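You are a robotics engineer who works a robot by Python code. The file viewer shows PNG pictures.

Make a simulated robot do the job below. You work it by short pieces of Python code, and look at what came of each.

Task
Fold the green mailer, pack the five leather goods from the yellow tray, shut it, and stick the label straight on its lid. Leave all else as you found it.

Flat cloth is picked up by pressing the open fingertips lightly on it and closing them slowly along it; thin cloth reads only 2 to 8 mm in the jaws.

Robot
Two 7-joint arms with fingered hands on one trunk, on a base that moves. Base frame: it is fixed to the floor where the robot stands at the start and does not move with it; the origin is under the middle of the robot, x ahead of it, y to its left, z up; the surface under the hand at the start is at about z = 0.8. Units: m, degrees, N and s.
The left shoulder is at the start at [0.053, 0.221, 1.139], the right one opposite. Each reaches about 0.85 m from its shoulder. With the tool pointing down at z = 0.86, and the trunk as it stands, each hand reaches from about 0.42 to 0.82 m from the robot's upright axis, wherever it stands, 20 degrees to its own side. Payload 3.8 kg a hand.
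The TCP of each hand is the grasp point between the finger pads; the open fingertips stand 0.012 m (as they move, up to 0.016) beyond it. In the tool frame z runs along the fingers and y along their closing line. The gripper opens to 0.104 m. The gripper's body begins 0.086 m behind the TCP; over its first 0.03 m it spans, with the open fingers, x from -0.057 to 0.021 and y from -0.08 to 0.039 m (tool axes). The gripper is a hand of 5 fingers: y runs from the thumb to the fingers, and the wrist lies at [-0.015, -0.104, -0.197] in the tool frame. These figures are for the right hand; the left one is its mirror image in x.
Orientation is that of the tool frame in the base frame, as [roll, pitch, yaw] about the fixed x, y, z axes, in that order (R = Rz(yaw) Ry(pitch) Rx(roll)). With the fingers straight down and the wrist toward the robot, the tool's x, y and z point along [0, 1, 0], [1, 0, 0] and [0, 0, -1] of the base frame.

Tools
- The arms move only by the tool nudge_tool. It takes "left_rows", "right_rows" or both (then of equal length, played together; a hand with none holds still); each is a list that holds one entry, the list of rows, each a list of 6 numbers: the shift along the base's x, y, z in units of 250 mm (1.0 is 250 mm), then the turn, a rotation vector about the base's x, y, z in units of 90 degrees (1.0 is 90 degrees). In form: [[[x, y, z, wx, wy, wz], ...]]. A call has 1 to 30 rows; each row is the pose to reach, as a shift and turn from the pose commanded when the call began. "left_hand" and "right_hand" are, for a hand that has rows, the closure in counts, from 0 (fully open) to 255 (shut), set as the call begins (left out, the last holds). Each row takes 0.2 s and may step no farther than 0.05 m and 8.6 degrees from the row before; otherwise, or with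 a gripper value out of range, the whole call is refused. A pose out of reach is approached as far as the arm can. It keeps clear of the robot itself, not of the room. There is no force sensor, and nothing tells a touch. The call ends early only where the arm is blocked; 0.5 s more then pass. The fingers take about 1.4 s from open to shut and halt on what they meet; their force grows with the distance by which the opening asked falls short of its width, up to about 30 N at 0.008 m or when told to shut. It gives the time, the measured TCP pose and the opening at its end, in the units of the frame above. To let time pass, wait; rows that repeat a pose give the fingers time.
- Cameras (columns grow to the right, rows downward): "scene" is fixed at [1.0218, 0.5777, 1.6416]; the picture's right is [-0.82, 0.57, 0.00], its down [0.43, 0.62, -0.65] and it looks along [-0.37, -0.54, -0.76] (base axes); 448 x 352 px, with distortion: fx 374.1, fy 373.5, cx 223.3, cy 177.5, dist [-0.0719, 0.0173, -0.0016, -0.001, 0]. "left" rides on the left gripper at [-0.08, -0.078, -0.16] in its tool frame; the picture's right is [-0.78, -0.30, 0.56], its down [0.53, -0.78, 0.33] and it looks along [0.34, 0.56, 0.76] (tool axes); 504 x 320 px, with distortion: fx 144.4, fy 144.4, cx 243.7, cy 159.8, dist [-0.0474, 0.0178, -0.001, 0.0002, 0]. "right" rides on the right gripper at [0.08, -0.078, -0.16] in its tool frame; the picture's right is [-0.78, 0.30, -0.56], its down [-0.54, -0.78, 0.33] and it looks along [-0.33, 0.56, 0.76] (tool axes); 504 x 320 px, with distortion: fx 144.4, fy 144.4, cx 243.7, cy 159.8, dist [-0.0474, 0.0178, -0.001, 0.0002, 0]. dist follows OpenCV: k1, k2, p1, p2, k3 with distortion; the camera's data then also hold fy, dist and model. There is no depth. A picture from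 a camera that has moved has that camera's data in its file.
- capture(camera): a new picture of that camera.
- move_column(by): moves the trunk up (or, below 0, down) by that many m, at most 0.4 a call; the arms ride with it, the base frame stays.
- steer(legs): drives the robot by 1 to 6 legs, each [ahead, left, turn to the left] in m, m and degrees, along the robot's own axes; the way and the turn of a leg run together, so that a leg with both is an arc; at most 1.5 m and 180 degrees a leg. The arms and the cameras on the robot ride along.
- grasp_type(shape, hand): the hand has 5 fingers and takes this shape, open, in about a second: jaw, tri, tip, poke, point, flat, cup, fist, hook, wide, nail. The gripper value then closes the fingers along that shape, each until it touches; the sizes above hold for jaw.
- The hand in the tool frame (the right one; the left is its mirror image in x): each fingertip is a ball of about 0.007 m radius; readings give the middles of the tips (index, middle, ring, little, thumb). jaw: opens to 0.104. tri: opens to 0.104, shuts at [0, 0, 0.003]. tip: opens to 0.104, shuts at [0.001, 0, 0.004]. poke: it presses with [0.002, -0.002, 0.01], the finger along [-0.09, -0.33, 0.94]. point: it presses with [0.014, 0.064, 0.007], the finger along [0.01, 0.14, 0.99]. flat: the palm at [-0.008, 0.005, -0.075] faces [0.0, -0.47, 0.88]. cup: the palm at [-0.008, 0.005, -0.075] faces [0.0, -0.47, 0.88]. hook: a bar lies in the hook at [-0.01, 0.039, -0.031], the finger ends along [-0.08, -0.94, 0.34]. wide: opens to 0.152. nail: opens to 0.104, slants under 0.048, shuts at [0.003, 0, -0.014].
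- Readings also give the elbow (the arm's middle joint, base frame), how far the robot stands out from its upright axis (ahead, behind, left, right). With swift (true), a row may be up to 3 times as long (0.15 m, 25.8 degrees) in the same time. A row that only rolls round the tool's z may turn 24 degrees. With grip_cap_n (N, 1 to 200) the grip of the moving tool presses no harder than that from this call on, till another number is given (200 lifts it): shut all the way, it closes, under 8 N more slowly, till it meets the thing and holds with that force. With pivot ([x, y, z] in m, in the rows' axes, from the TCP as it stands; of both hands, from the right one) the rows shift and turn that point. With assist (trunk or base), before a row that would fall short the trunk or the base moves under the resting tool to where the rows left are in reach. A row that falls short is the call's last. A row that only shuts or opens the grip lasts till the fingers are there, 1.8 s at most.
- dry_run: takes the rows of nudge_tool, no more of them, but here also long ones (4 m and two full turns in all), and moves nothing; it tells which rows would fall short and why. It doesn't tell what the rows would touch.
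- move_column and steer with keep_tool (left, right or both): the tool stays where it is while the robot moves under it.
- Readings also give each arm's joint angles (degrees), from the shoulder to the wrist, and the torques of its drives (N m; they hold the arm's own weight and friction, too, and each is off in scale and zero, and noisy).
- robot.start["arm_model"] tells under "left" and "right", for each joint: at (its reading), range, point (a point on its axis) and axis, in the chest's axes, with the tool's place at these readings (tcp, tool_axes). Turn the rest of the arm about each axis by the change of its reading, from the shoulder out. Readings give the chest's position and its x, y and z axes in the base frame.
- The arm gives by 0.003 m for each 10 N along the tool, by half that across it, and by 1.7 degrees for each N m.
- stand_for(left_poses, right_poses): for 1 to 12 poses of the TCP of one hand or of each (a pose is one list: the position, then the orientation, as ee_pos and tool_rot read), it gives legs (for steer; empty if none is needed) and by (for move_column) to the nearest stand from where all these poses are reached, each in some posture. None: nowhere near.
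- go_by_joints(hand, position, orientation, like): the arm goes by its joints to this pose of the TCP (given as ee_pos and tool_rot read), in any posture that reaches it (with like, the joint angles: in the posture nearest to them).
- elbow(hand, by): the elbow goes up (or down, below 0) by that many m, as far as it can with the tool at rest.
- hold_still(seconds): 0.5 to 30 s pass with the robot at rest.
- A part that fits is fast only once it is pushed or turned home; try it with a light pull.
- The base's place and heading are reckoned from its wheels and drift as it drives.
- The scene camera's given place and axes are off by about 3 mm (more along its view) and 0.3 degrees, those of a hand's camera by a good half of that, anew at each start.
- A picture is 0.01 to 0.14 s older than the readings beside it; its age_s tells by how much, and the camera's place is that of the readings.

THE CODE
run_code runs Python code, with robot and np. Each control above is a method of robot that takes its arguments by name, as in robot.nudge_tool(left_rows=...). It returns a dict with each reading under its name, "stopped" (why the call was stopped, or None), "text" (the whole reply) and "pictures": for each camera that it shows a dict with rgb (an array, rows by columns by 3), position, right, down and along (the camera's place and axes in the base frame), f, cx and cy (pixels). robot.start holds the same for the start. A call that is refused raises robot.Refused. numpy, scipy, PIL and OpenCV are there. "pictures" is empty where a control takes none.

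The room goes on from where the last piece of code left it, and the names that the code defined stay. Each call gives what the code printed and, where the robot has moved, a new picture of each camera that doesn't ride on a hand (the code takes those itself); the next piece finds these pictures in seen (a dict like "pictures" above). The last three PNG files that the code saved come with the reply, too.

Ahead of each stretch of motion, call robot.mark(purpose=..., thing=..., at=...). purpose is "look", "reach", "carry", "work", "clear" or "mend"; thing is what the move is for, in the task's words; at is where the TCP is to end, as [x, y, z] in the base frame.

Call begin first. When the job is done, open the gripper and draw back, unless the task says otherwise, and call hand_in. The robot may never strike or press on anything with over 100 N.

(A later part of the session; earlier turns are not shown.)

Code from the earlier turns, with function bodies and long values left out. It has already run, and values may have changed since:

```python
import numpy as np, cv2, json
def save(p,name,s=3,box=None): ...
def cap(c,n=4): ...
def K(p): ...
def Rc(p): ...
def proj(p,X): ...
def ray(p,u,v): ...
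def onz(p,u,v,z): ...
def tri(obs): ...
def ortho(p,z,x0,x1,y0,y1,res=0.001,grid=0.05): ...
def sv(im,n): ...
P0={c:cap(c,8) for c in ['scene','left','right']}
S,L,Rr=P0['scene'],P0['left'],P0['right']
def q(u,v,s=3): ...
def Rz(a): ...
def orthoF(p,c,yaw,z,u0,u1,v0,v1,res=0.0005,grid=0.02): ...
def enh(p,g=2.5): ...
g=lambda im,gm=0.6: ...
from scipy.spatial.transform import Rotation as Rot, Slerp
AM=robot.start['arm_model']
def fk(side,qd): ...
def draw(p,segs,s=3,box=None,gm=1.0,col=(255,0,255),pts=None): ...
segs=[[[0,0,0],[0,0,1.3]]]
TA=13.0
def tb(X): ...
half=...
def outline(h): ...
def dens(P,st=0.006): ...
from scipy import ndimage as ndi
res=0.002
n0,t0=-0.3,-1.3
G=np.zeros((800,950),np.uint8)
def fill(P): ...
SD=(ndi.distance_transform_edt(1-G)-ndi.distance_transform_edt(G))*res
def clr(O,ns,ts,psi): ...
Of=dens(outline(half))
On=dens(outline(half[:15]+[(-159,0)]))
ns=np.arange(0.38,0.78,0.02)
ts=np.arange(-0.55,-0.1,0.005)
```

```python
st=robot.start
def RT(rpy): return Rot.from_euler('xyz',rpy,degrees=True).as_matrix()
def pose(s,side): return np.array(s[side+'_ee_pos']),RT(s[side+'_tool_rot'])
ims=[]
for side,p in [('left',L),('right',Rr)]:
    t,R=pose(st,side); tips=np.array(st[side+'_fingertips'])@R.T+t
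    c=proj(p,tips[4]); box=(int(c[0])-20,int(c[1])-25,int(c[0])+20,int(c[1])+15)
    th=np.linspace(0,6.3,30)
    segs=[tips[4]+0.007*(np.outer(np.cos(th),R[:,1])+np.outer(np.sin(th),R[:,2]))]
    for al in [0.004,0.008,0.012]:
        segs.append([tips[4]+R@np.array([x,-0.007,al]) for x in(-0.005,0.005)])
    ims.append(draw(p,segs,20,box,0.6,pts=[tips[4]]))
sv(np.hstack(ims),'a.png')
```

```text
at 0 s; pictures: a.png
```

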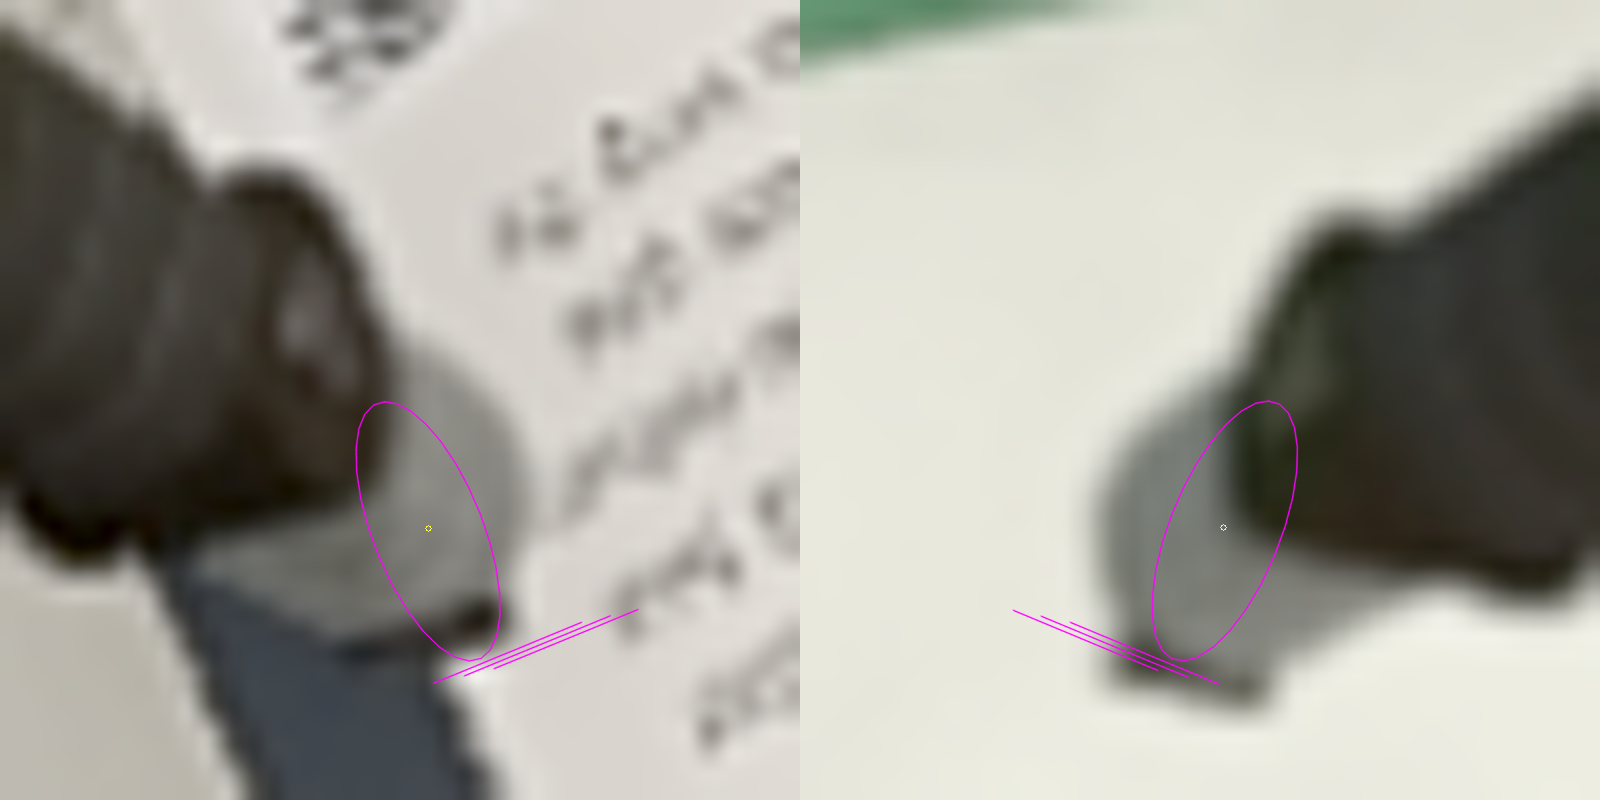

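```python
from scipy.optimize import least_squares
from scipy.interpolate import PchipInterpolator
np.set_printoptions(precision=4,suppress=True,linewidth=160)
ST=dict(robot.start); CMD={s:pose(ST,s) for s in('left','right')}
def upd(r,reset=()):
    for k,v in r.items():
        if k not in('pictures',): ST[k]=v
    for s in reset: CMD[s]=pose(ST,s)
    return r
def tips(side):
    t,R=pose(ST,side); return np.array(ST[side+'_fingertips'])@R.T+t
def show(sides=('left','right')):
    print('t',ST['t'],'stopped',ST.get('stopped'),'base',ST['robot x, y, heading'],'chest',ST['chest position'])
    for s in sides:
        t,R=pose(ST,s)
        print(s,ST[s+'_shape'],'pos',t,'rot',ST[s+'_tool_rot'],'err_mm',((t-CMD[s][0])*1000).round(1),'deg %.1f'%np.degrees(Rot.from_matrix(R@CMD[s][1].T).magnitude()),'gap',ST[s+'_finger_gap'])
        print('   q',ST[s+'_joint angles'],'elbow',ST[s+'_elbow'],'tq',ST[s+'_joint torques'])
        print('   tips',(np.array(ST[s+'_fingertips'])*1000).round(1).tolist())
def TR(yaw,pitch=0,roll=0):
    """tool down, tool y at heading yaw (base frame); pitch>0: tool z leans toward +y (wrist lower, thumb lower); roll>0: z leans toward the left of y"""
    R0=np.array([[0,1,0],[1,0,0],[0,0,-1.]]).T
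    return Rz(yaw)@Rot.from_euler('x',roll,degrees=True).as_matrix()@Rot.from_euler('y',-pitch,degrees=True).as_matrix()@R0
def ang(A,B): return np.degrees(Rot.from_matrix(A@B.T).magnitude())
def mkpath(start,wps,v,w):
    """wps: (pos,R[,v]); returns duration in rows and a sampler, rounded through the waypoints"""
    P=[np.array(start[0],float)];Rs=[start[1]];T=[0]
    for wp in wps:
        p=np.array(wp[0],float);R=wp[1] if wp[1] is not None else Rs[-1]; vv=wp[2] if len(wp)>2 else v
        T.append(T[-1]+max(np.linalg.norm(p-P[-1])/vv,ang(R,Rs[-1])/w,0.05));P.append(p);Rs.append(R)
    T=np.array(T);f=PchipInterpolator(T,np.array(P));sl=Slerp(T,Rot.from_matrix(np.array(Rs)))
    return T[-1],lambda s:(f(np.clip(s,0,1)*T[-1]),sl(np.clip(s,0,1)*T[-1]).as_matrix())
def plan(left=None,right=None,v=0.032,w=6.0,nmin=2):
    ps={s:mkpath(CMD[s],x,v,w) for s,x in(('left',left),('right',right)) if x}
    n=max(nmin,int(np.ceil(max(p[0] for p in ps.values())+1)))
    while True:
        k=np.arange(1,n+1); wt=np.minimum(1,np.minimum(k,n+1-k)/2.0); s=np.cumsum(wt)/wt.sum()
        out={sd:[p[1](x) for x in s] for sd,p in ps.items()}
        ok=all(np.linalg.norm(a[0]-b[0])<0.048 and ang(a[1],b[1])<8.3 for sd,o in out.items() for a,b in zip([CMD[sd]]+o[:-1],o))
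        if ok: return out
        n+=1
def torows(side,ps):
    p0,R0=CMD[side]
    return [[list(map(float,np.r_[(p-p0)/0.25,Rot.from_matrix(R@R0.T).as_rotvec()/(np.pi/2)])) for p,R in ps]]
def dry(out):
    n=len(next(iter(out.values()))); idx=np.unique(np.linspace(0,n-1,min(n,30)).round().astype(int))
    r=robot.dry_run(**{s+'_rows':torows(s,[o[i] for i in idx]) for s,o in out.items()})
    t='\n'.join(l for l in r['text'].split('\n') if 'fingertips' not in l); print('dry(%d rows):'%n,t); return 'would fall short: row' not in t
def play(out,lh=None,rh=None,**kw):
    n=len(next(iter(out.values()))); nch=int(np.ceil(n/30))
    for ch in np.array_split(np.arange(n),nch):
        a={s+'_rows':torows(s,[o[i] for i in ch]) for s,o in out.items()}
        if lh is not None: a['left_hand']=int(lh)
        if rh is not None: a['right_hand']=int(rh)
        r=upd(robot.nudge_tool(**a,**kw))
        for s,o in out.items(): CMD[s]=o[ch[-1]]
        extra=[l for l in r['text'].split('\n') if l.split(':')[0] not in robot.start]
        if extra: print('NOTE',extra)
        if r['stopped']:
            print('STOPPED',r['stopped']); 
            for s in out: CMD[s]=pose(ST,s)
            return False
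    return True
def go(left=None,right=None,lh=None,rh=None,v=0.032,w=6.0,nmin=2,check=True,**kw):
    out=plan(left,right,v,w,nmin)
    if check and not dry(out): raise RuntimeError('would fall short')
    return play(out,lh,rh,**kw)
def chest(xyh=None):
    if xyh is None: return np.array(ST['chest position']),np.array(ST['chest axes']).T
    x0,y0,h0=ST['robot x, y, heading']; c,A=chest(); Rr_=Rz(xyh[2]-h0)
    return Rr_@(c-[x0,y0,0])+[xyh[0],xyh[1],xyh[3] if len(xyh)>3 else 0],Rr_@A
def ik(side,p,R,q0,ch=None,ez=None):
    c,A=ch or chest(); pc=A.T@(np.array(p)-c); Rcn=A.T@R; rg=np.array(AM[side]['range']); q0=np.clip(q0,rg[:,0]+.1,rg[:,1]-.1)
    def f(x):
        t,Rt,pts,_=fk(side,x); r=[(t-pc)*1000,Rot.from_matrix(Rt@Rcn.T).as_rotvec()*200,(x-q0)*0.01]
        if ez is not None: r.append([((A@pts[3]+c)[2]-ez)*30])
        return np.concatenate(r)
    s=least_squares(f,q0,bounds=(rg[:,0],rg[:,1]),max_nfev=60); t,Rt,pts,_=fk(side,s.x)
    return s.x,np.linalg.norm(s.fun[:6]),pts@A.T+c
def B(n,t,z=0): return Rz(TA)@np.array([n,t,z])
BOX=dict(c=np.array([0.7613,-0.1417,0.8055]),yaw=35.2)
def bx(u,v,z=0): return BOX['c']+Rz(BOX['yaw'])@np.array([u,v,z])/1000
def tobx(X): return (np.array(X)-BOX['c'])@Rz(BOX['yaw'])*1000
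xyh=list(B(-0.05,-0.38)[:2])+[13]; print(xyh); ch=chest(xyh)
for side,p,R in [('left',bx(-10,80,10),TR(10)),('left',bx(-10,80,10),TR(35)),('left',B(0.5,-0.3,0.815),TR(70)),('left',B(0.33,-0.22,0.815),TR(-32,20)),('right',bx(-365,-20,15),TR(35,20)),('right',bx(-310,-20,190),TR(35,20)),('right',B(0.45,-0.33,0.815),TR(80))]:
    for ez in [None,1.0,1.15]:
        qd,e,pts=ik(side,p,R,np.array(ST[side+'_joint angles']),ch,ez); print(side,ez,qd.round(0),'e%.1f'%e,'elbow',tb(pts[3]).round(2),'wrist',tb(pts[5]).round(2))
```

```text
[np.float64(0.03676289741140693), np.float64(-0.3815081773355826), 13]
left None [ 61.   8. -28.  54.  18. -64.  16.] e0.0 elbow [ 0.25 -0.13  0.98] wrist [ 0.57 -0.22  1.01]
left 1.0 [ 65.  13. -41.  54.  27. -62.  22.] e0.0 elbow [ 0.26 -0.11  1.  ] wrist [ 0.57 -0.22  1.01]
left 1.15 [  98.   20. -116.   54.   79.  -38.   45.] e0.1 elbow [ 0.29 -0.09  1.12] wrist [ 0.57 -0.22  1.01]
left None [ 64.   5. -35.  50.   5. -71.  47.] e0.0 elbow [ 0.26 -0.15  0.99] wrist [ 0.57 -0.26  1.01]
left 1.0 [ 65.   6. -39.  50.   8. -71.  49.] e0.0 elbow [ 0.26 -0.15  1.  ] wrist [ 0.57 -0.26  1.01]
left 1.15 [  97.   14. -115.   50.   67.  -54.   74.] e0.2 elbow [ 0.29 -0.12  1.12] wrist [ 0.57 -0.26  1.01]
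left None [  44.    0.  -39.   85.  -17. -113.   83.] e0.0 elbow [ 0.19 -0.18  0.91] wrist [ 0.43 -0.38  1.01]
left 1.0 [  66.   17.  -70.   85.   24. -112.  110.] e0.0 elbow [ 0.25 -0.1   1.  ] wrist [ 0.43 -0.38  1.01]
left 1.15 [ 102.   15. -115.   85.   66.  -90.  132.] e0.0 elbow [ 0.29 -0.11  1.14] wrist [ 0.43 -0.38  1.01]
left None [-18.  16.  10. 136.  56. -66. -42.] e0.0 elbow [-0.09 -0.08  0.88] wrist [ 0.22 -0.09  0.96]
left 1.0 [-23.  60.   1. 136.  59. -31. -13.] e0.0 elbow [-0.05  0.09  1.  ] wrist [ 0.22 -0.09  0.96]
left 1.15 [ 38.  88. -68. 136.  18. -12.  46.] e0.0 elbow [0.03 0.13 1.11] wrist [ 0.22 -0.09  0.96]
right None [  -5.   25.  -17.  135. -164.   56. -172.] e16.0 elbow [-0.03 -0.72  0.87] wrist [ 0.24 -0.56  0.97]
right 1.0 [  -5.   25.  -17.  135. -164.   56. -172.] e16.0 elbow [-0.03 -0.72  0.87] wrist [ 0.24 -0.56  0.97]
right 1.15 [  -5.   25.  -17.  135. -164.   56. -172.] e16.0 elbow [-0.03 -0.72  0.87] wrist [ 0.24 -0.56  0.97]
right None [  56.   47.  -47.  136. -147.   77. -133.] e0.0 elbow [ 0.18 -0.8   1.01] wrist [ 0.28 -0.52  1.15]
right 1.0 [  54.   45.  -44.  136. -148.   78. -134.] e0.0 elbow [ 0.17 -0.8   1.  ] wrist [ 0.28 -0.52  1.15]
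right 1.15 [ 100.   58.  -90.  136. -141.   62. -111.] e0.0 elbow [ 0.18 -0.83  1.14] wrist [ 0.28 -0.52  1.15]
right None [ -66.  147.   53.  107.  -95.   15. -169.] e56.8 elbow [ 0.26 -0.74  1.19] wrist [ 0.39 -0.49  1.02]
right 1.0 [ -66.  147.   53.  107.  -95.   15. -169.] e56.8 elbow [ 0.26 -0.74  1.19] wrist [ 0.39 -0.49  1.02]
right 1.15 [ -66.  147.   53.  107.  -95.   15. -169.] e56.8 elbow [ 0.26 -0.74  1.19] wrist [ 0.39 -0.49  1.02]
at 0 s; pictures: none, as the robot has not moved
```

```python
QR=np.array([30,50,-30,110,50,-50,20.])
for side,p,R in [('right',bx(-365,-20,15),TR(35,20)),('right',bx(-310,-20,190),TR(35,20)),('right',B(0.45,-0.33,0.815),TR(80)),('right',B(0.45,-0.33,0.815),TR(13)),('right',B(0.33,-0.55,0.815),TR(70,20)),('right',B(0.5,-0.33,0.815),TR(120))]:
    for ez in [0.95,1.05,1.15,1.25]:
        qd,e,pts=ik(side,p,R,QR,ch,ez); print(side,ez,qd.round(0),'e%.1f'%e,'elbow',tb(pts[3]).round(2),'wrist',tb(pts[5]).round(2))
    print()
```

```text
right 0.95 [ 18.  52. -45. 136.   2. -55.  50.] e0.0 elbow [ 0.05 -0.82  0.95] wrist [ 0.23 -0.54  0.97]
right 1.05 [ 62.  62. -90. 136.  -2. -55.  78.] e0.0 elbow [ 0.13 -0.85  1.04] wrist [ 0.23 -0.54  0.97]
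right 1.15 [ 105.   53. -134.  136.   -5.  -56.  105.] e0.0 elbow [ 0.2  -0.82  1.14] wrist [ 0.23 -0.54  0.97]
right 1.25 [ 118.   42. -147.  136.   -6.  -57.  120.] e0.1 elbow [ 0.23 -0.79  1.19] wrist [ 0.23 -0.54  0.97]

right 0.95 [ 43.  36. -34. 136.  28. -84.  35.] e0.0 elbow [ 0.16 -0.76  0.95] wrist [ 0.28 -0.52  1.15]
right 1.05 [ 66.  52. -57. 136.  36. -73.  54.] e0.0 elbow [ 0.18 -0.82  1.05] wrist [ 0.28 -0.52  1.15]
right 1.15 [100.  58. -90. 136.  39. -62.  69.] e0.0 elbow [ 0.18 -0.83  1.14] wrist [ 0.28 -0.52  1.15]
right 1.25 [ 134.   52. -124.  136.   40.  -50.   87.] e0.0 elbow [ 0.18 -0.82  1.24] wrist [ 0.28 -0.52  1.15]

right 0.95 [ 53.  20. -54.  93.  56. -68. -14.] e0.0 elbow [ 0.21 -0.68  0.95] wrist [ 0.42 -0.43  1.01]
right 1.05 [ 78.  28. -85.  93.  74. -49.  -3.] e0.0 elbow [ 0.26 -0.71  1.05] wrist [ 0.42 -0.43  1.01]
right 1.15 [ 102.   24. -115.   93.   91.  -29.    1.] e0.0 elbow [ 0.28 -0.7   1.14] wrist [ 0.42 -0.43  1.01]
right 1.25 [ 117.   15. -135.   93.  117.  -14.   -9.] e0.2 elbow [ 0.28 -0.66  1.21] wrist [ 0.42 -0.43  1.01]

right 0.95 [ 55.  13. -67. 100.  14. -91.  67.] e0.0 elbow [ 0.22 -0.64  0.95] wrist [ 0.35 -0.35  1.01]
right 1.05 [ 80.  18. -92. 100.  34. -82.  87.] e0.0 elbow [ 0.27 -0.66  1.05] wrist [ 0.35 -0.35  1.01]
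right 1.15 [ 102.   13. -114.  100.   49.  -69.  102.] e0.0 elbow [ 0.29 -0.64  1.14] wrist [ 0.35 -0.34  1.01]
right 1.25 [ 123.   -2. -136.   99.   64.  -49.  116.] e0.0 elbow [ 0.28 -0.57  1.24] wrist [ 0.35 -0.34  1.01]

right 0.95 [-17.  48.   5. 130.  80. -49. -43.] e0.0 elbow [-0.05 -0.82  0.95] wrist [ 0.25 -0.7   0.96]
right 1.05 [-17.  73.  -4. 130.  92. -26. -41.] e0.0 elbow [-0.01 -0.88  1.05] wrist [ 0.25 -0.7   0.96]
right 1.15 [ 40.  88. -66. 130. 109. -12. -49.] e0.0 elbow [ 0.03 -0.89  1.11] wrist [ 0.25 -0.7   0.96]
right 1.25 [ 119.   86. -147.  130.  119.   -9.  -57.] e0.1 elbow [ 0.04 -0.89  1.13] wrist [ 0.25 -0.7   0.96]

right 0.95 [ 58.  -9. -20.  52.  47. -96. -79.] e0.1 elbow [ 0.24 -0.54  0.98] wrist [ 0.54 -0.43  1.01]
right 1.05 [ 78.   9. -74.  52. 101. -73. -73.] e0.0 elbow [ 0.28 -0.62  1.04] wrist [ 0.54 -0.43  1.01]
right 1.15 [ 100.    6. -121.   52.  152.  -57.  -85.] e0.0 elbow [ 0.3  -0.61  1.13] wrist [ 0.54 -0.43  1.01]
right 1.25 [ 104.    3. -131.   52.  164.  -56.  -90.] e0.2 elbow [ 0.3  -0.6   1.15] wrist [ 0.54 -0.43  1.01]
at 0 s; pictures: none, as the robot has not moved
```

```python
robot.mark(purpose='reach',thing='green mailer',at=[0.47,-0.44,0.83])
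r=upd(robot.steer(legs=[[-0.0065,-0.384,13]]),reset=('left','right'))
print(r['text'])
P1={c:cap(c,4) for c in ['scene','left','right']}
save(P1['left'],'l.png',3);save(P1['right'],'r.png',3);save(P1['scene'],'s.png',3)
```

```text
t: 3.2
left_ee_pos: [0.4229, -0.1899, 0.9325]
left_tool_rot: [179.9, -0.1, 103.2]
left_finger_gap: 0.1037
left_shape: jaw
left_fingertips: [[-0.0058, 0.0583, 0.0036], [0.0111, 0.0592, 0.0046], [0.0284, 0.0595, 0.0002], [0.0433, 0.0575, -0.0196], [-0.0007, -0.0589, 0.0024]]
left_joint angles: [32.6, 19.8, -31.0, 137.1, 10.6, -115.2, 39.7]
left_joint torques: [9.2, -0.44, 2.97, 4.54, -0.48, 0.69, 0.05]
left_elbow: [0.1517, -0.0382, 0.8932]
right_ee_pos: [0.5691, -0.6254, 0.9326]
right_tool_rot: [179.9, 0.1, 103.3]
right_finger_gap: 0.1036
right_shape: jaw
right_fingertips: [[0.0061, 0.0578, 0.0026], [-0.0107, 0.0593, 0.0039], [-0.0283, 0.0585, 0.0], [-0.0428, 0.0569, -0.0195], [0.0, -0.0589, 0.0013]]
right_joint angles: [16.9, 109.0, -18.4, 124.8, -105.4, 41.2, -136.3]
right_joint torques: [6.91, 10.26, 6.53, -1.73, -0.25, -0.69, -0.05]
right_elbow: [0.2189, -0.8478, 1.2314]
trunk travel left (down, up): [-0.218, 0.238]
robot x, y, heading: [0.0358, -0.3802, 13.2]
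stands out: [0.537, 0.332, 0.374, 0.576]
chest position: [0.0498, -0.3764, 1.1451]
chest axes: [[0.9628, 0.2254, -0.1493], [-0.2278, 0.9737, 0.0008], [0.1456, 0.0333, 0.9888]]
at 3 s; pictures: scene, l.png, r.png, s.png
```

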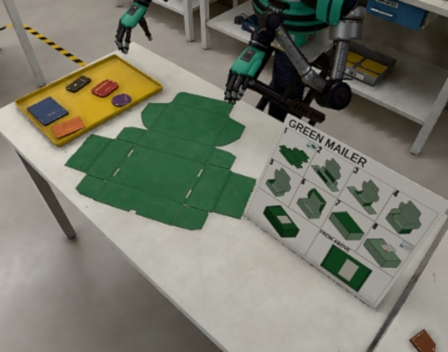

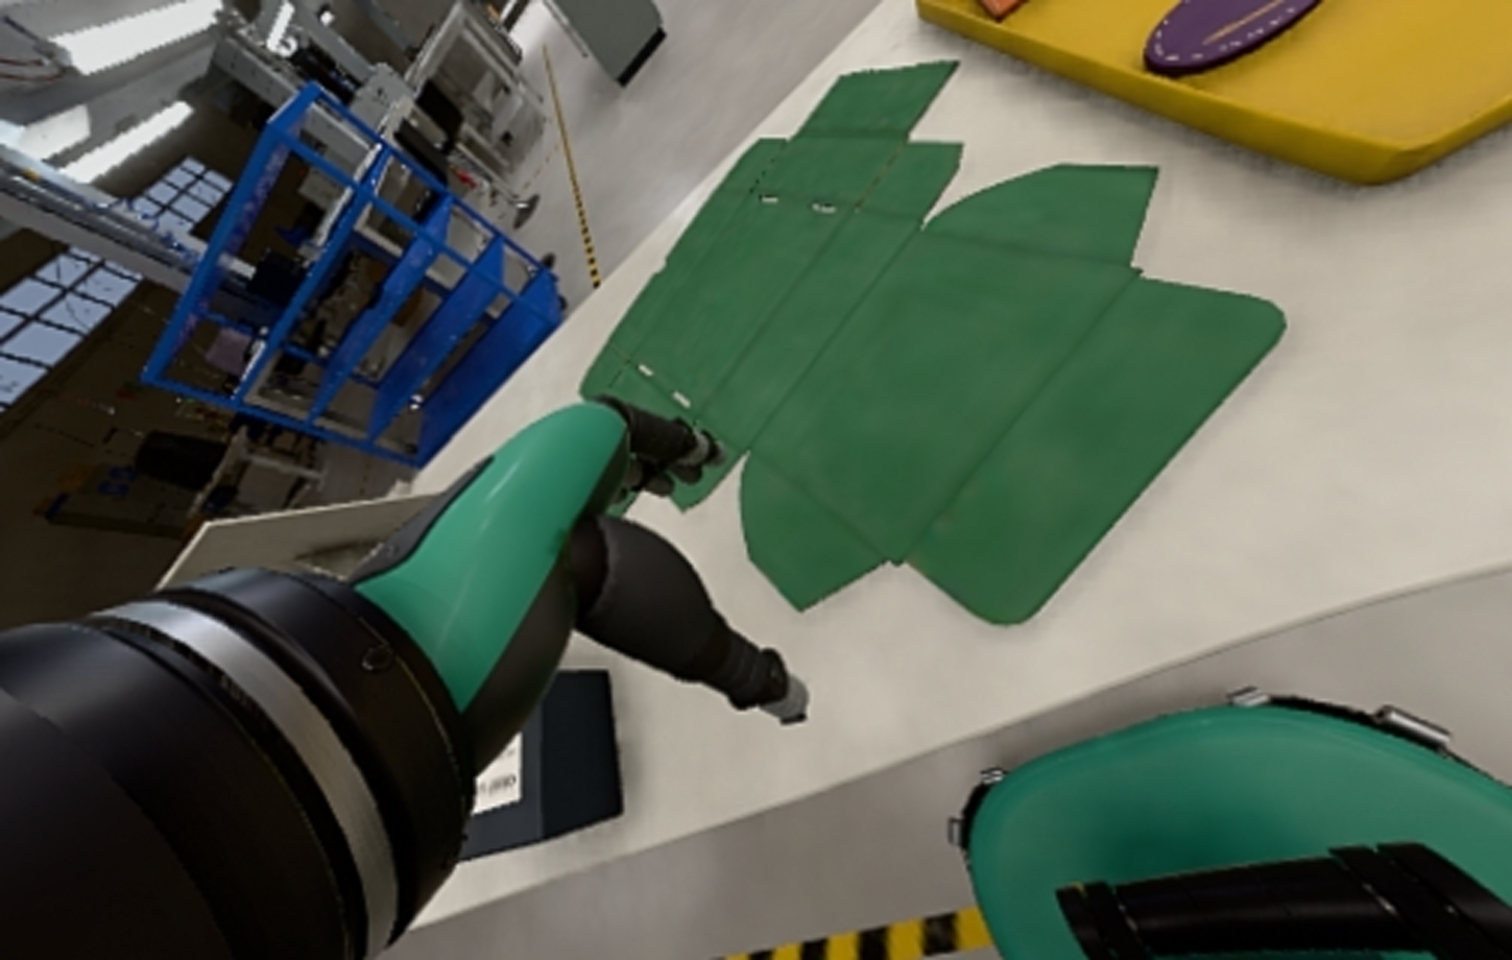

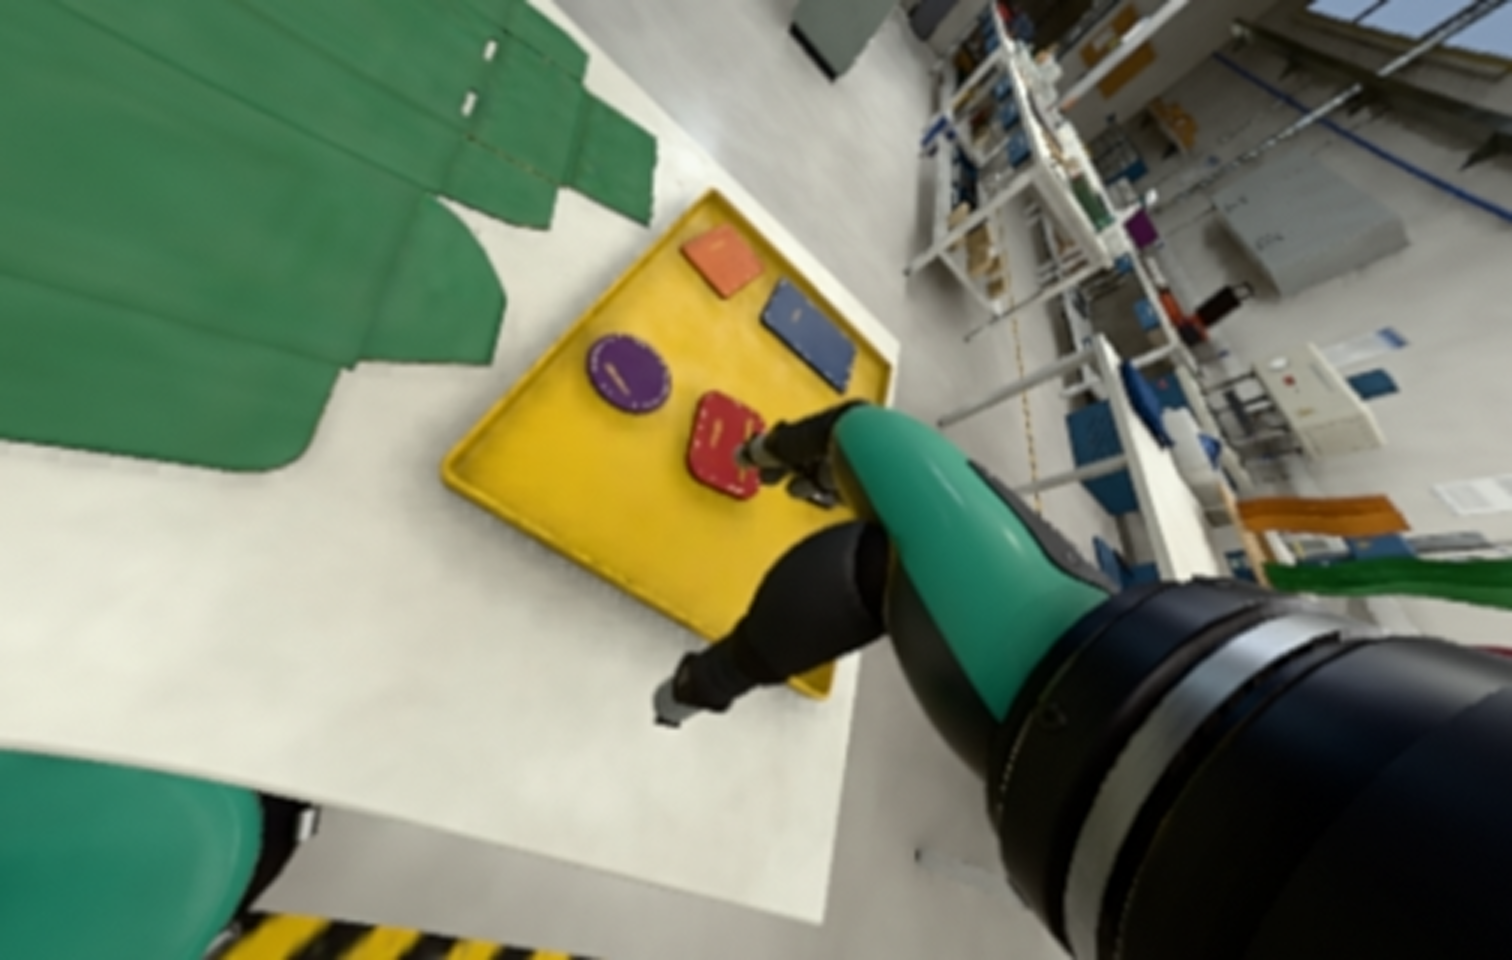

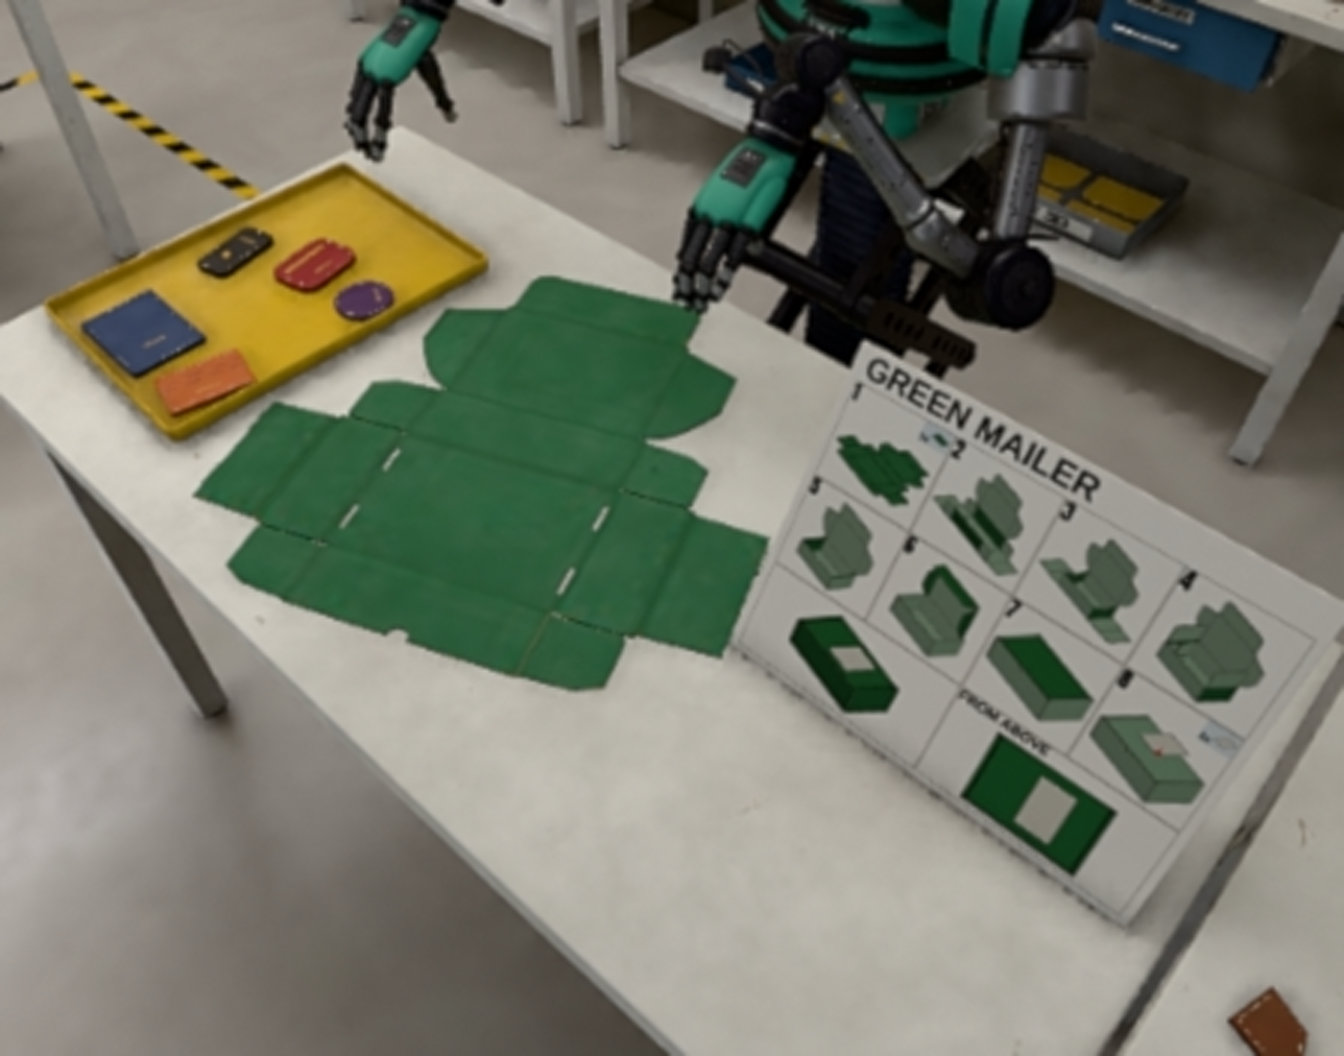

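```python
def adj(p,d):
    """camera offset d: 3 shifts (m) and 3 turns (rad) in the camera's own axes"""
    q_=dict(p); R=Rc(p); q_['position']=p['position']+R.T@d[:3]; R2=Rot.from_rotvec(d[3:6]).as_matrix().T@R
    q_['right'],q_['down'],q_['along']=R2; return q_
def odo(p,o):
    q_=dict(p); c=np.array([0.036,-0.38,0]); R=Rz(o[2]); q_['position']=R@(p['position']-c)+c+[o[0],o[1],0]
    for k in('right','down','along'): q_[k]=R@p[k]
    return q_
names='f_top f_ear_v ear_tip ear_top2 ear_top3 ear_ch sw_u in_u in_v wing_v wing_u0 wing_u1 wing_u2 tuck_v tuck_u'.split()
x_sh=np.array([157,121,197,153,141,172,82,76,283,182,-230,-287,-311,107,-388.])
def edges(sh):
    d=dict(zip(names,sh)); E=[]
    E+=[((d['f_top'],20),(d['f_top'],115)),((d['ear_top3']-4,d['ear_tip']),(90,d['ear_tip'])),((d['in_u']+.7,215),(d['in_u']-.7,275)),((68,d['in_v']),(-68,d['in_v'])),((-d['in_u']+.7,275),(-d['in_u']-.7,215)),
        ((-90,d['ear_tip']),(-d['ear_top3']+4,d['ear_tip'])),((-235,d['wing_v']),(-282,d['wing_v'])),((d['wing_u1']-2,176),(d['wing_u2']+2,119)),((-326,d['tuck_v']),(-368,d['tuck_v'])),((d['tuck_u'],88),(d['tuck_u'],0)),((-152.5,168),(-155.5,128)),((155.5,128),(152.5,168))]
    P=[];N=[]
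    cnt=[8,5,5,10,5,5,5,5,4,8,3,3]
    for (a,b),c in zip(E,cnt):
        a=np.array(a,float);b=np.array(b,float);t=(b-a)/np.linalg.norm(b-a);n=np.array([t[1],-t[0]])
        for s in np.linspace(0,1,c):
            for m in(1,-1): P.append((a+(b-a)*s)*[1,m]);N.append(n*[1,m])
    return np.array(P)/1000,np.array(N)
views=[('scene',P0['scene'],0),('left',P0['left'],0),('right',P0['right'],0),('left',P1['left'],1),('right',P1['right'],1)]
def unpack(x): return x[:15],x[15:19],dict(scene=x[19:25],left=x[25:31],right=x[31:37]),x[37:40],x[40]
def model(x,vi):
    sh,ps,cd,od,th=unpack(x); c,p,o=views[vi]; p=adj(p,cd[c]); p=odo(p,od) if o else p
    P,N=edges(sh); R=Rz(ps[2]); X=np.c_[P,np.zeros(len(P))]@R.T+[ps[0],ps[1],ps[3]]; Nw=np.c_[N,np.zeros(len(N))]@R.T
    X[:,2]-=th*(((p['position']-X)*Nw).sum(1)>0)
    Tw=np.cross([0,0,1],Nw); uv=proj(p,X); tv=proj(p,X+Tw*0.002)-uv; nv=np.c_[tv[:,1],-tv[:,0]]; nv/=np.linalg.norm(nv,axis=1)[:,None]+1e-9
    nv*=np.sign(((proj(p,X+Nw*0.002)-uv)*nv).sum(1))[:,None]
    return uv,nv
def findedge(img,uv,nv,rg=4):
    s=np.arange(-rg-2,rg+2.01,0.25); XY=(uv[:,None]+s[None,:,None]*nv[:,None]).astype(np.float32)
    pr=cv2.remap(img.astype(np.float32),XY[...,0],XY[...,1],cv2.INTER_CUBIC); lum=pr@np.float32([.3,.59,.11])
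    gr=ndi.gaussian_filter1d(lum,2.5,axis=1,order=1); k=gr[:,8:-8].argmax(1)+8; i=np.arange(len(uv))
    a,b,c=gr[i,k-1],gr[i,k],gr[i,k+1]; off=s[k]+0.25*np.clip(0.5*(a-c)/(a-2*b+c-1e-9),-1,1)
    ins=pr[i,k-8];out=pr[i,k+8]; H,W=img.shape[:2]
    ok=(ins[:,1]>ins[:,0]*1.25)&(ins[:,1]>60)&(ins[:,2]<ins[:,1]*0.8)&(out.min(1)>120)&(uv[:,0]>6)&(uv[:,0]<W-6)&(uv[:,1]>6)&(uv[:,1]<H-6)
    return uv+off[:,None]*nv,ok
x0=np.r_[x_sh,0.7613,-0.1417,35.2,0.8055,np.zeros(18),0,0,0,0.002]; x=x0.copy()
sig=np.r_[np.full(15,5),.05,.05,5,.02,[.003,.003,.005],[.005]*3,([.0018]*3+[.003]*3)*2,.004,.004,.4,.002]
for it in range(4):
    obs=[findedge(views[i][1]['rgb'],*model(x,i),rg=4 if it<2 else 2) for i in range(5)]
    def res(y):
        xx=x0+y*sig; r=[y]
        for i,(e,ok) in enumerate(obs):
            uv,nv=model(xx,i); r.append((((uv-e)*nv).sum(1)/0.4)[ok])
        return np.concatenate(r)
    s=least_squares(res,(x-x0)/sig,loss='soft_l1',max_nfev=15); x=x0+s.x*sig
    print([int(o[1].sum()) for o in obs],np.sqrt(np.mean(s.fun[41:]**2))*0.4)
sh,ps,CD,od,th=unpack(x); print(dict(zip(names,sh.round(1)))); print(ps,CD,od,th)
sd=np.sqrt(np.diag(np.linalg.inv(s.jac.T@s.jac)))*sig; print(sd[15:19],sd[37:])
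```

```text
[130, 65, 96, 105, 53] 0.2268103521436695
[129, 64, 94, 105, 53] 0.19666596495945893
[129, 64, 94, 106, 53] 0.19804285544927702
[129, 64, 94, 106, 53] 0.19776399301736827
{'f_top': np.float64(158.1), 'f_ear_v': np.float64(121.0), 'ear_tip': np.float64(197.8), 'ear_top2': np.float64(153.0), 'ear_top3': np.float64(141.0), 'ear_ch': np.float64(172.0), 'sw_u': np.float64(82.0), 'in_u': np.float64(76.9), 'in_v': np.float64(283.9), 'wing_v': np.float64(182.0), 'wing_u0': np.float64(-230.0), 'wing_u1': np.float64(-284.9), 'wing_u2': np.float64(-309.4), 'tuck_v': np.float64(109.1), 'tuck_u': np.float64(-386.4)}
[ 0.7572 -0.1429 34.984   0.8061] {'scene': array([ 0.0023, -0.0024,  0.0074, -0.0006,  0.0005, -0.0002]), 'left': array([ 0.0015, -0.001 ,  0.0005, -0.0024,  0.0064,  0.0024]), 'right': array([-0.0006, -0.0025, -0.001 , -0.0055,  0.0019, -0.0031])} [ 0.0006  0.0011 -0.2153] 0.0005252048452644119
[0.0018 0.002  0.1493 0.0018] [0.0009 0.0011 0.0759 0.0006]
at 3 s; pictures: none, as the robot has not moved
```

```python
ODO=od.copy()
def inv_odo(p,o):
    q_=dict(p); c=np.array([0.036,-0.38,0]); R=Rz(-o[2]); q_['position']=R@(p['position']-c-[o[0],o[1],0])+c
    for k in('right','down','along'): q_[k]=R@p[k]
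    return q_
def cam(c,n=3):
    p=adj(cap(c,n),CD[c]); return inv_odo(p,ODO) if c=='scene' else p
def look(n=3):
    global PC
    PC={c:cam(c,n) for c in['scene','left','right']}; return PC
c_=np.array([0.036,-0.38,0]); BOX['c']=Rz(-od[2])@(np.array([ps[0],ps[1],ps[3]])-c_-[od[0],od[1],0])+c_; BOX['yaw']=ps[2]-od[2]; print(BOX)
def rpy(R): return list(map(float,Rot.from_matrix(R).as_euler('xyz',degrees=True)))
p=bx(-375,-40,120);R=TR(35.2,20)
qd,e,pts=ik('right',p,R,QR,ez=1.08);print(qd,e,pts[3])
robot.mark(purpose='reach',thing='green mailer lid edge',at=list(map(float,bx(-375,-40,15))))
upd(robot.grasp_type(shape='nail',hand='right'))
r=upd(robot.go_by_joints(hand='right',position=list(map(float,p)),orientation=rpy(R),like=list(map(float,qd))))
CMD['right']=(p,R); show()
```

```text
{'c': array([ 0.7557, -0.1413,  0.8061]), 'yaw': np.float64(35.19929689516337)}
[ 69.0001  71.2494 -74.6634 144.      27.466  -56.6569  63.6289] 15.12130002200011 [ 0.3054 -0.8181  1.0862]
Traceback (most recent call last):
  File "code14", line 18, in <module>
    r=upd(robot.go_by_joints(hand='right',position=list(map(float,p)),orientation=rpy(R),like=list(map(float,qd))))
          ~~~~~~~~~~~~~~~~~~^^^^^^^^^^^^^^^^^^^^^^^^^^^^^^^^^^^^^^^^^^^^^^^^^^^^^^^^^^^^^^^^^^^^^^^^^^^^^^^^^^^^^^
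Refused: it found no way there; nothing moved
at 4 s; pictures: scene
```

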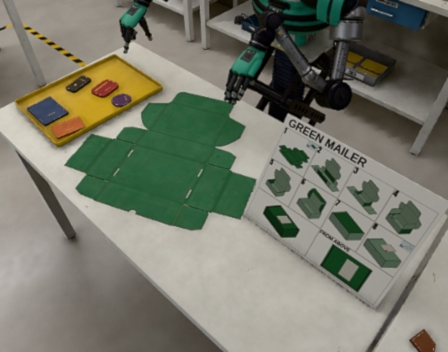

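```python
p=bx(-290,-130,110);R=TR(54.2,20)
qd,e,pts=ik('right',p,R,QR,ez=1.08);print(qd,e,pts[3])
assert e<1
robot.mark(purpose='reach',thing='green mailer lid edge',at=list(map(float,bx(-290,-130,15))))
r=upd(robot.go_by_joints(hand='right',position=list(map(float,p)),orientation=rpy(R),like=list(map(float,qd))))
CMD['right']=(p,R); show()
```

```text
[ 61.0114  70.053  -60.7365 116.4235  72.9083 -32.6027   4.0883] 0.003634462348012154 [ 0.3034 -0.815   1.0755]
t 8.3 stopped None base [0.0357, -0.38, 13.2] chest [0.0499, -0.3744, 1.1456]
left jaw pos [ 0.4219 -0.1875  0.9321] rot [-180.0, 0.0, 103.2] err_mm [-1.   2.4 -0.4] deg 0.1 gap 0.1037
   q [32.5, 19.8, -31.0, 137.0, 10.6, -115.1, 39.7] elbow [0.1503, -0.0378, 0.8949] tq [9.36, -0.29, 3.13, 4.65, -0.45, 0.68, 0.06]
   tips [[-5.8, 58.3, 3.6], [11.1, 59.2, 4.6], [28.4, 59.5, 0.2], [43.3, 57.5, -19.6], [-0.7, -58.9, 2.4]]
right nail pos [ 0.5927 -0.414   0.915 ] rot [160.2, 0.1, 144.2] err_mm [-0.9  0.7 -1.1] deg 0.2 gap 0.1041
   q [58.7, 69.2, -58.1, 116.3, 72.5, -33.6, 3.8] elbow [0.3054, -0.8159, 1.0712] tq [9.77, 4.32, 7.62, 1.38, 0.04, 1.1, -0.04]
   tips [[-0.6, 57.9, 2.0], [-9.0, -2.2, -46.8], [-24.7, -7.2, -55.0], [-36.0, -8.1, -62.5], [0.5, -59.7, 2.6]]
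at 8 s; pictures: scene
```

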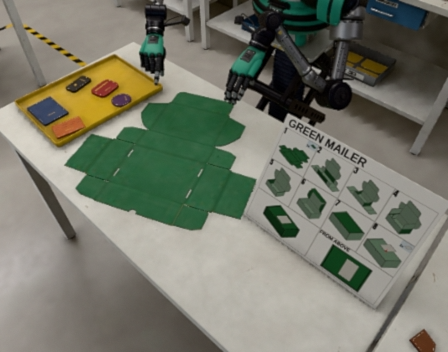

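```python
CMD['left']=pose(ST,'left')
go(right=[(bx(-290,-130,40),TR(54.2,20))],rh=170,v=0.02,nmin=5)
show(['right']); look(4)
def crop(p,X,w=40,s=10,gm=0.7,segs=[],pts=None):
    c=proj(p,np.array(X)); H,W=p['rgb'].shape[:2]; x=int(np.clip(c[0],w,W-w)); y=int(np.clip(c[1],w,H-w))
    return draw(p,segs,s,(x-w,y-w,x+w,y+w),gm,pts=pts)
tp=tips('right')[[0,4]]
sv(np.hstack([crop(PC[c],tp.mean(0),w,s,0.6,pts=tp) for c,w,s in[('left',40,9),('right',40,9),('scene',24,15)]]),'a.png')
save(PC['right'],'r.png',3)
```

```text
dry(5 rows): every row is in reach
NOTE ["right joints allow a turn about the tool's z of: [0.0, 0.0]"]
t 9.8 stopped None base [0.0357, -0.38, 13.2] chest [0.0499, -0.3744, 1.1455]
right nail pos [ 0.5941 -0.4144  0.8447] rot [160.0, 0.0, 144.3] err_mm [ 0.5  0.3 -1.4] deg 0.1 gap 0.0375
   q [52.0, 66.5, -61.2, 111.6, 67.0, -25.7, 1.9] elbow [0.3021, -0.8071, 1.0461] tq [10.08, 4.9, 7.32, 2.7, -0.07, 0.99, 0.03]
   tips [[2.2, 22.8, -14.3], [-8.7, -2.7, -47.8], [-25.0, -6.8, -55.6], [-36.0, -8.1, -62.5], [1.9, -26.7, -14.4]]
at 10 s; pictures: scene, r.png
```

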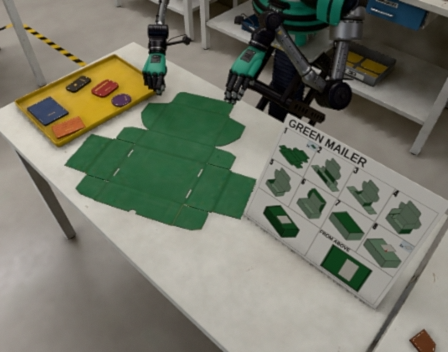

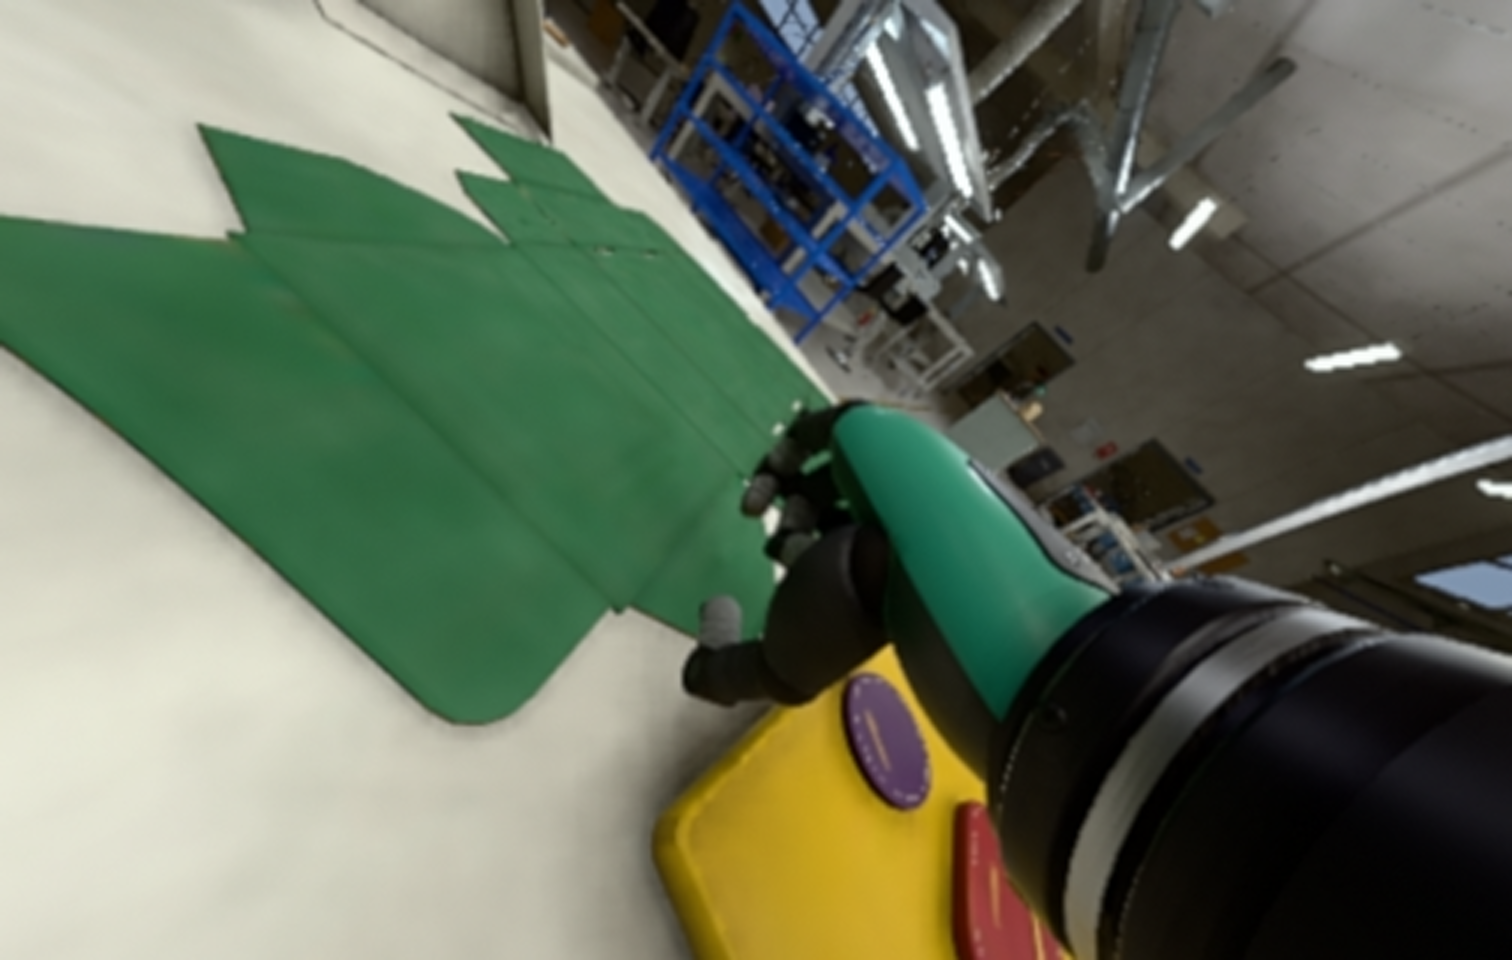

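View /workdir/runs/start0/a.png

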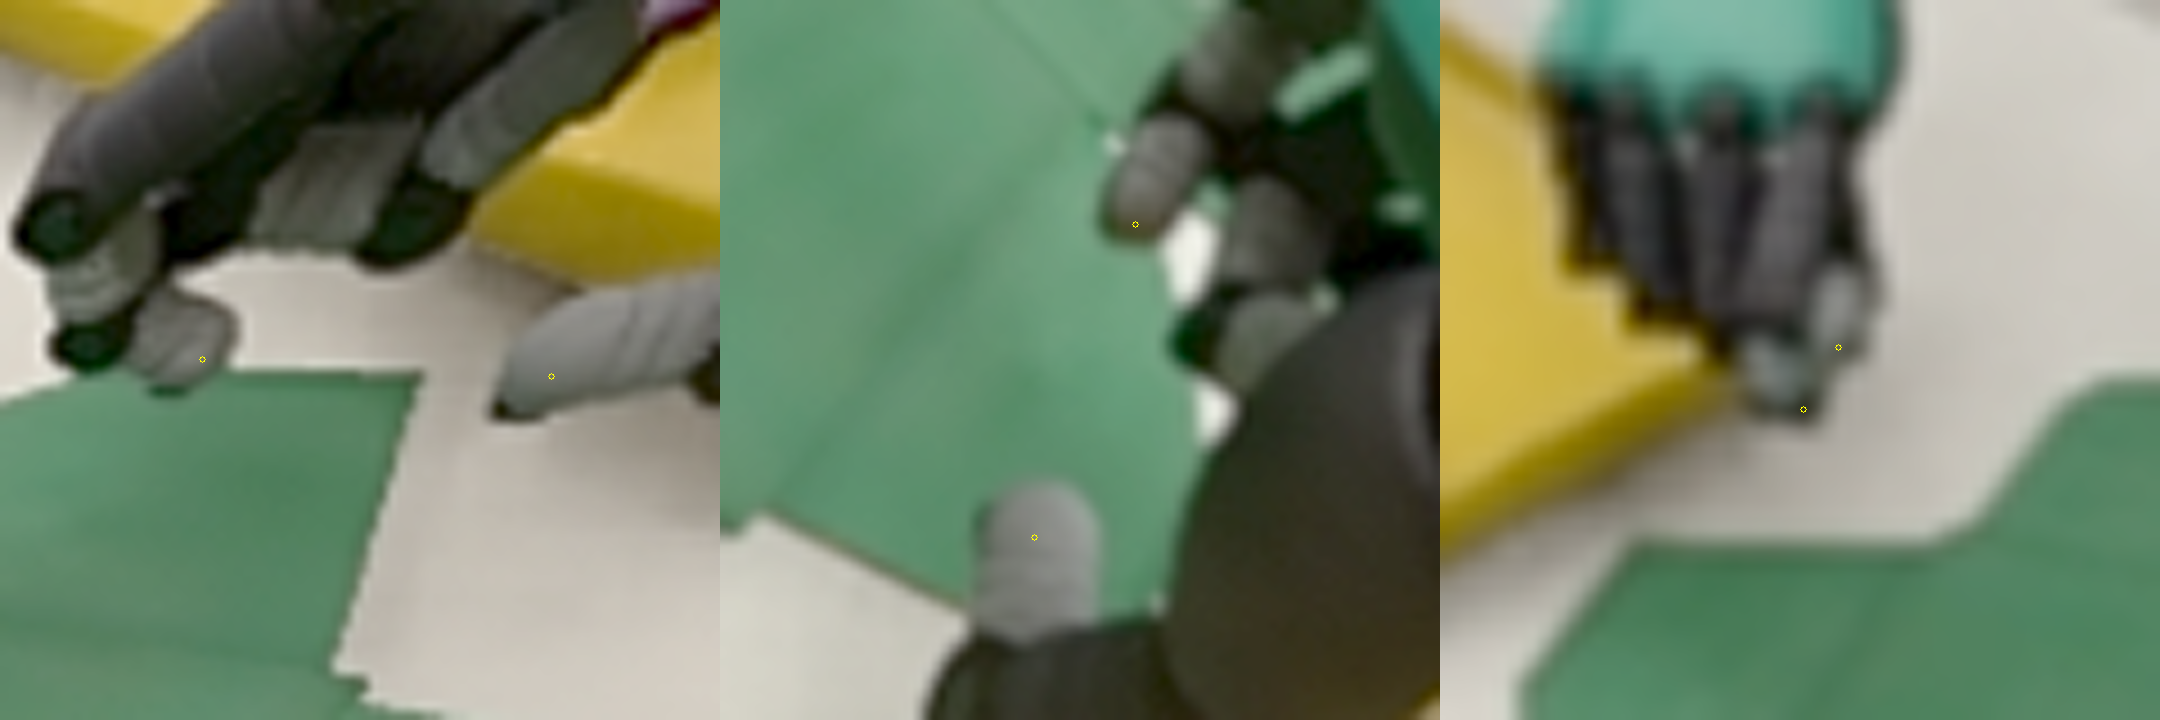

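```python
save(PC['left'],'l2.png',3)
sv(np.hstack([crop(PC[c],tp[1],w,s,0.6,pts=tp) for c,w,s in[('left',30,14),('right',30,14)]]),'a2.png')
sv(orthoF(enh(PC['right'],0.5),BOX['c'],BOX['yaw'],BOX['c'][2],-0.41,-0.22,-0.2,0.0,0.0002,0.01),'a3.png')
```

```text
at 10 s; pictures: l2.png, a2.png, a3.png
```

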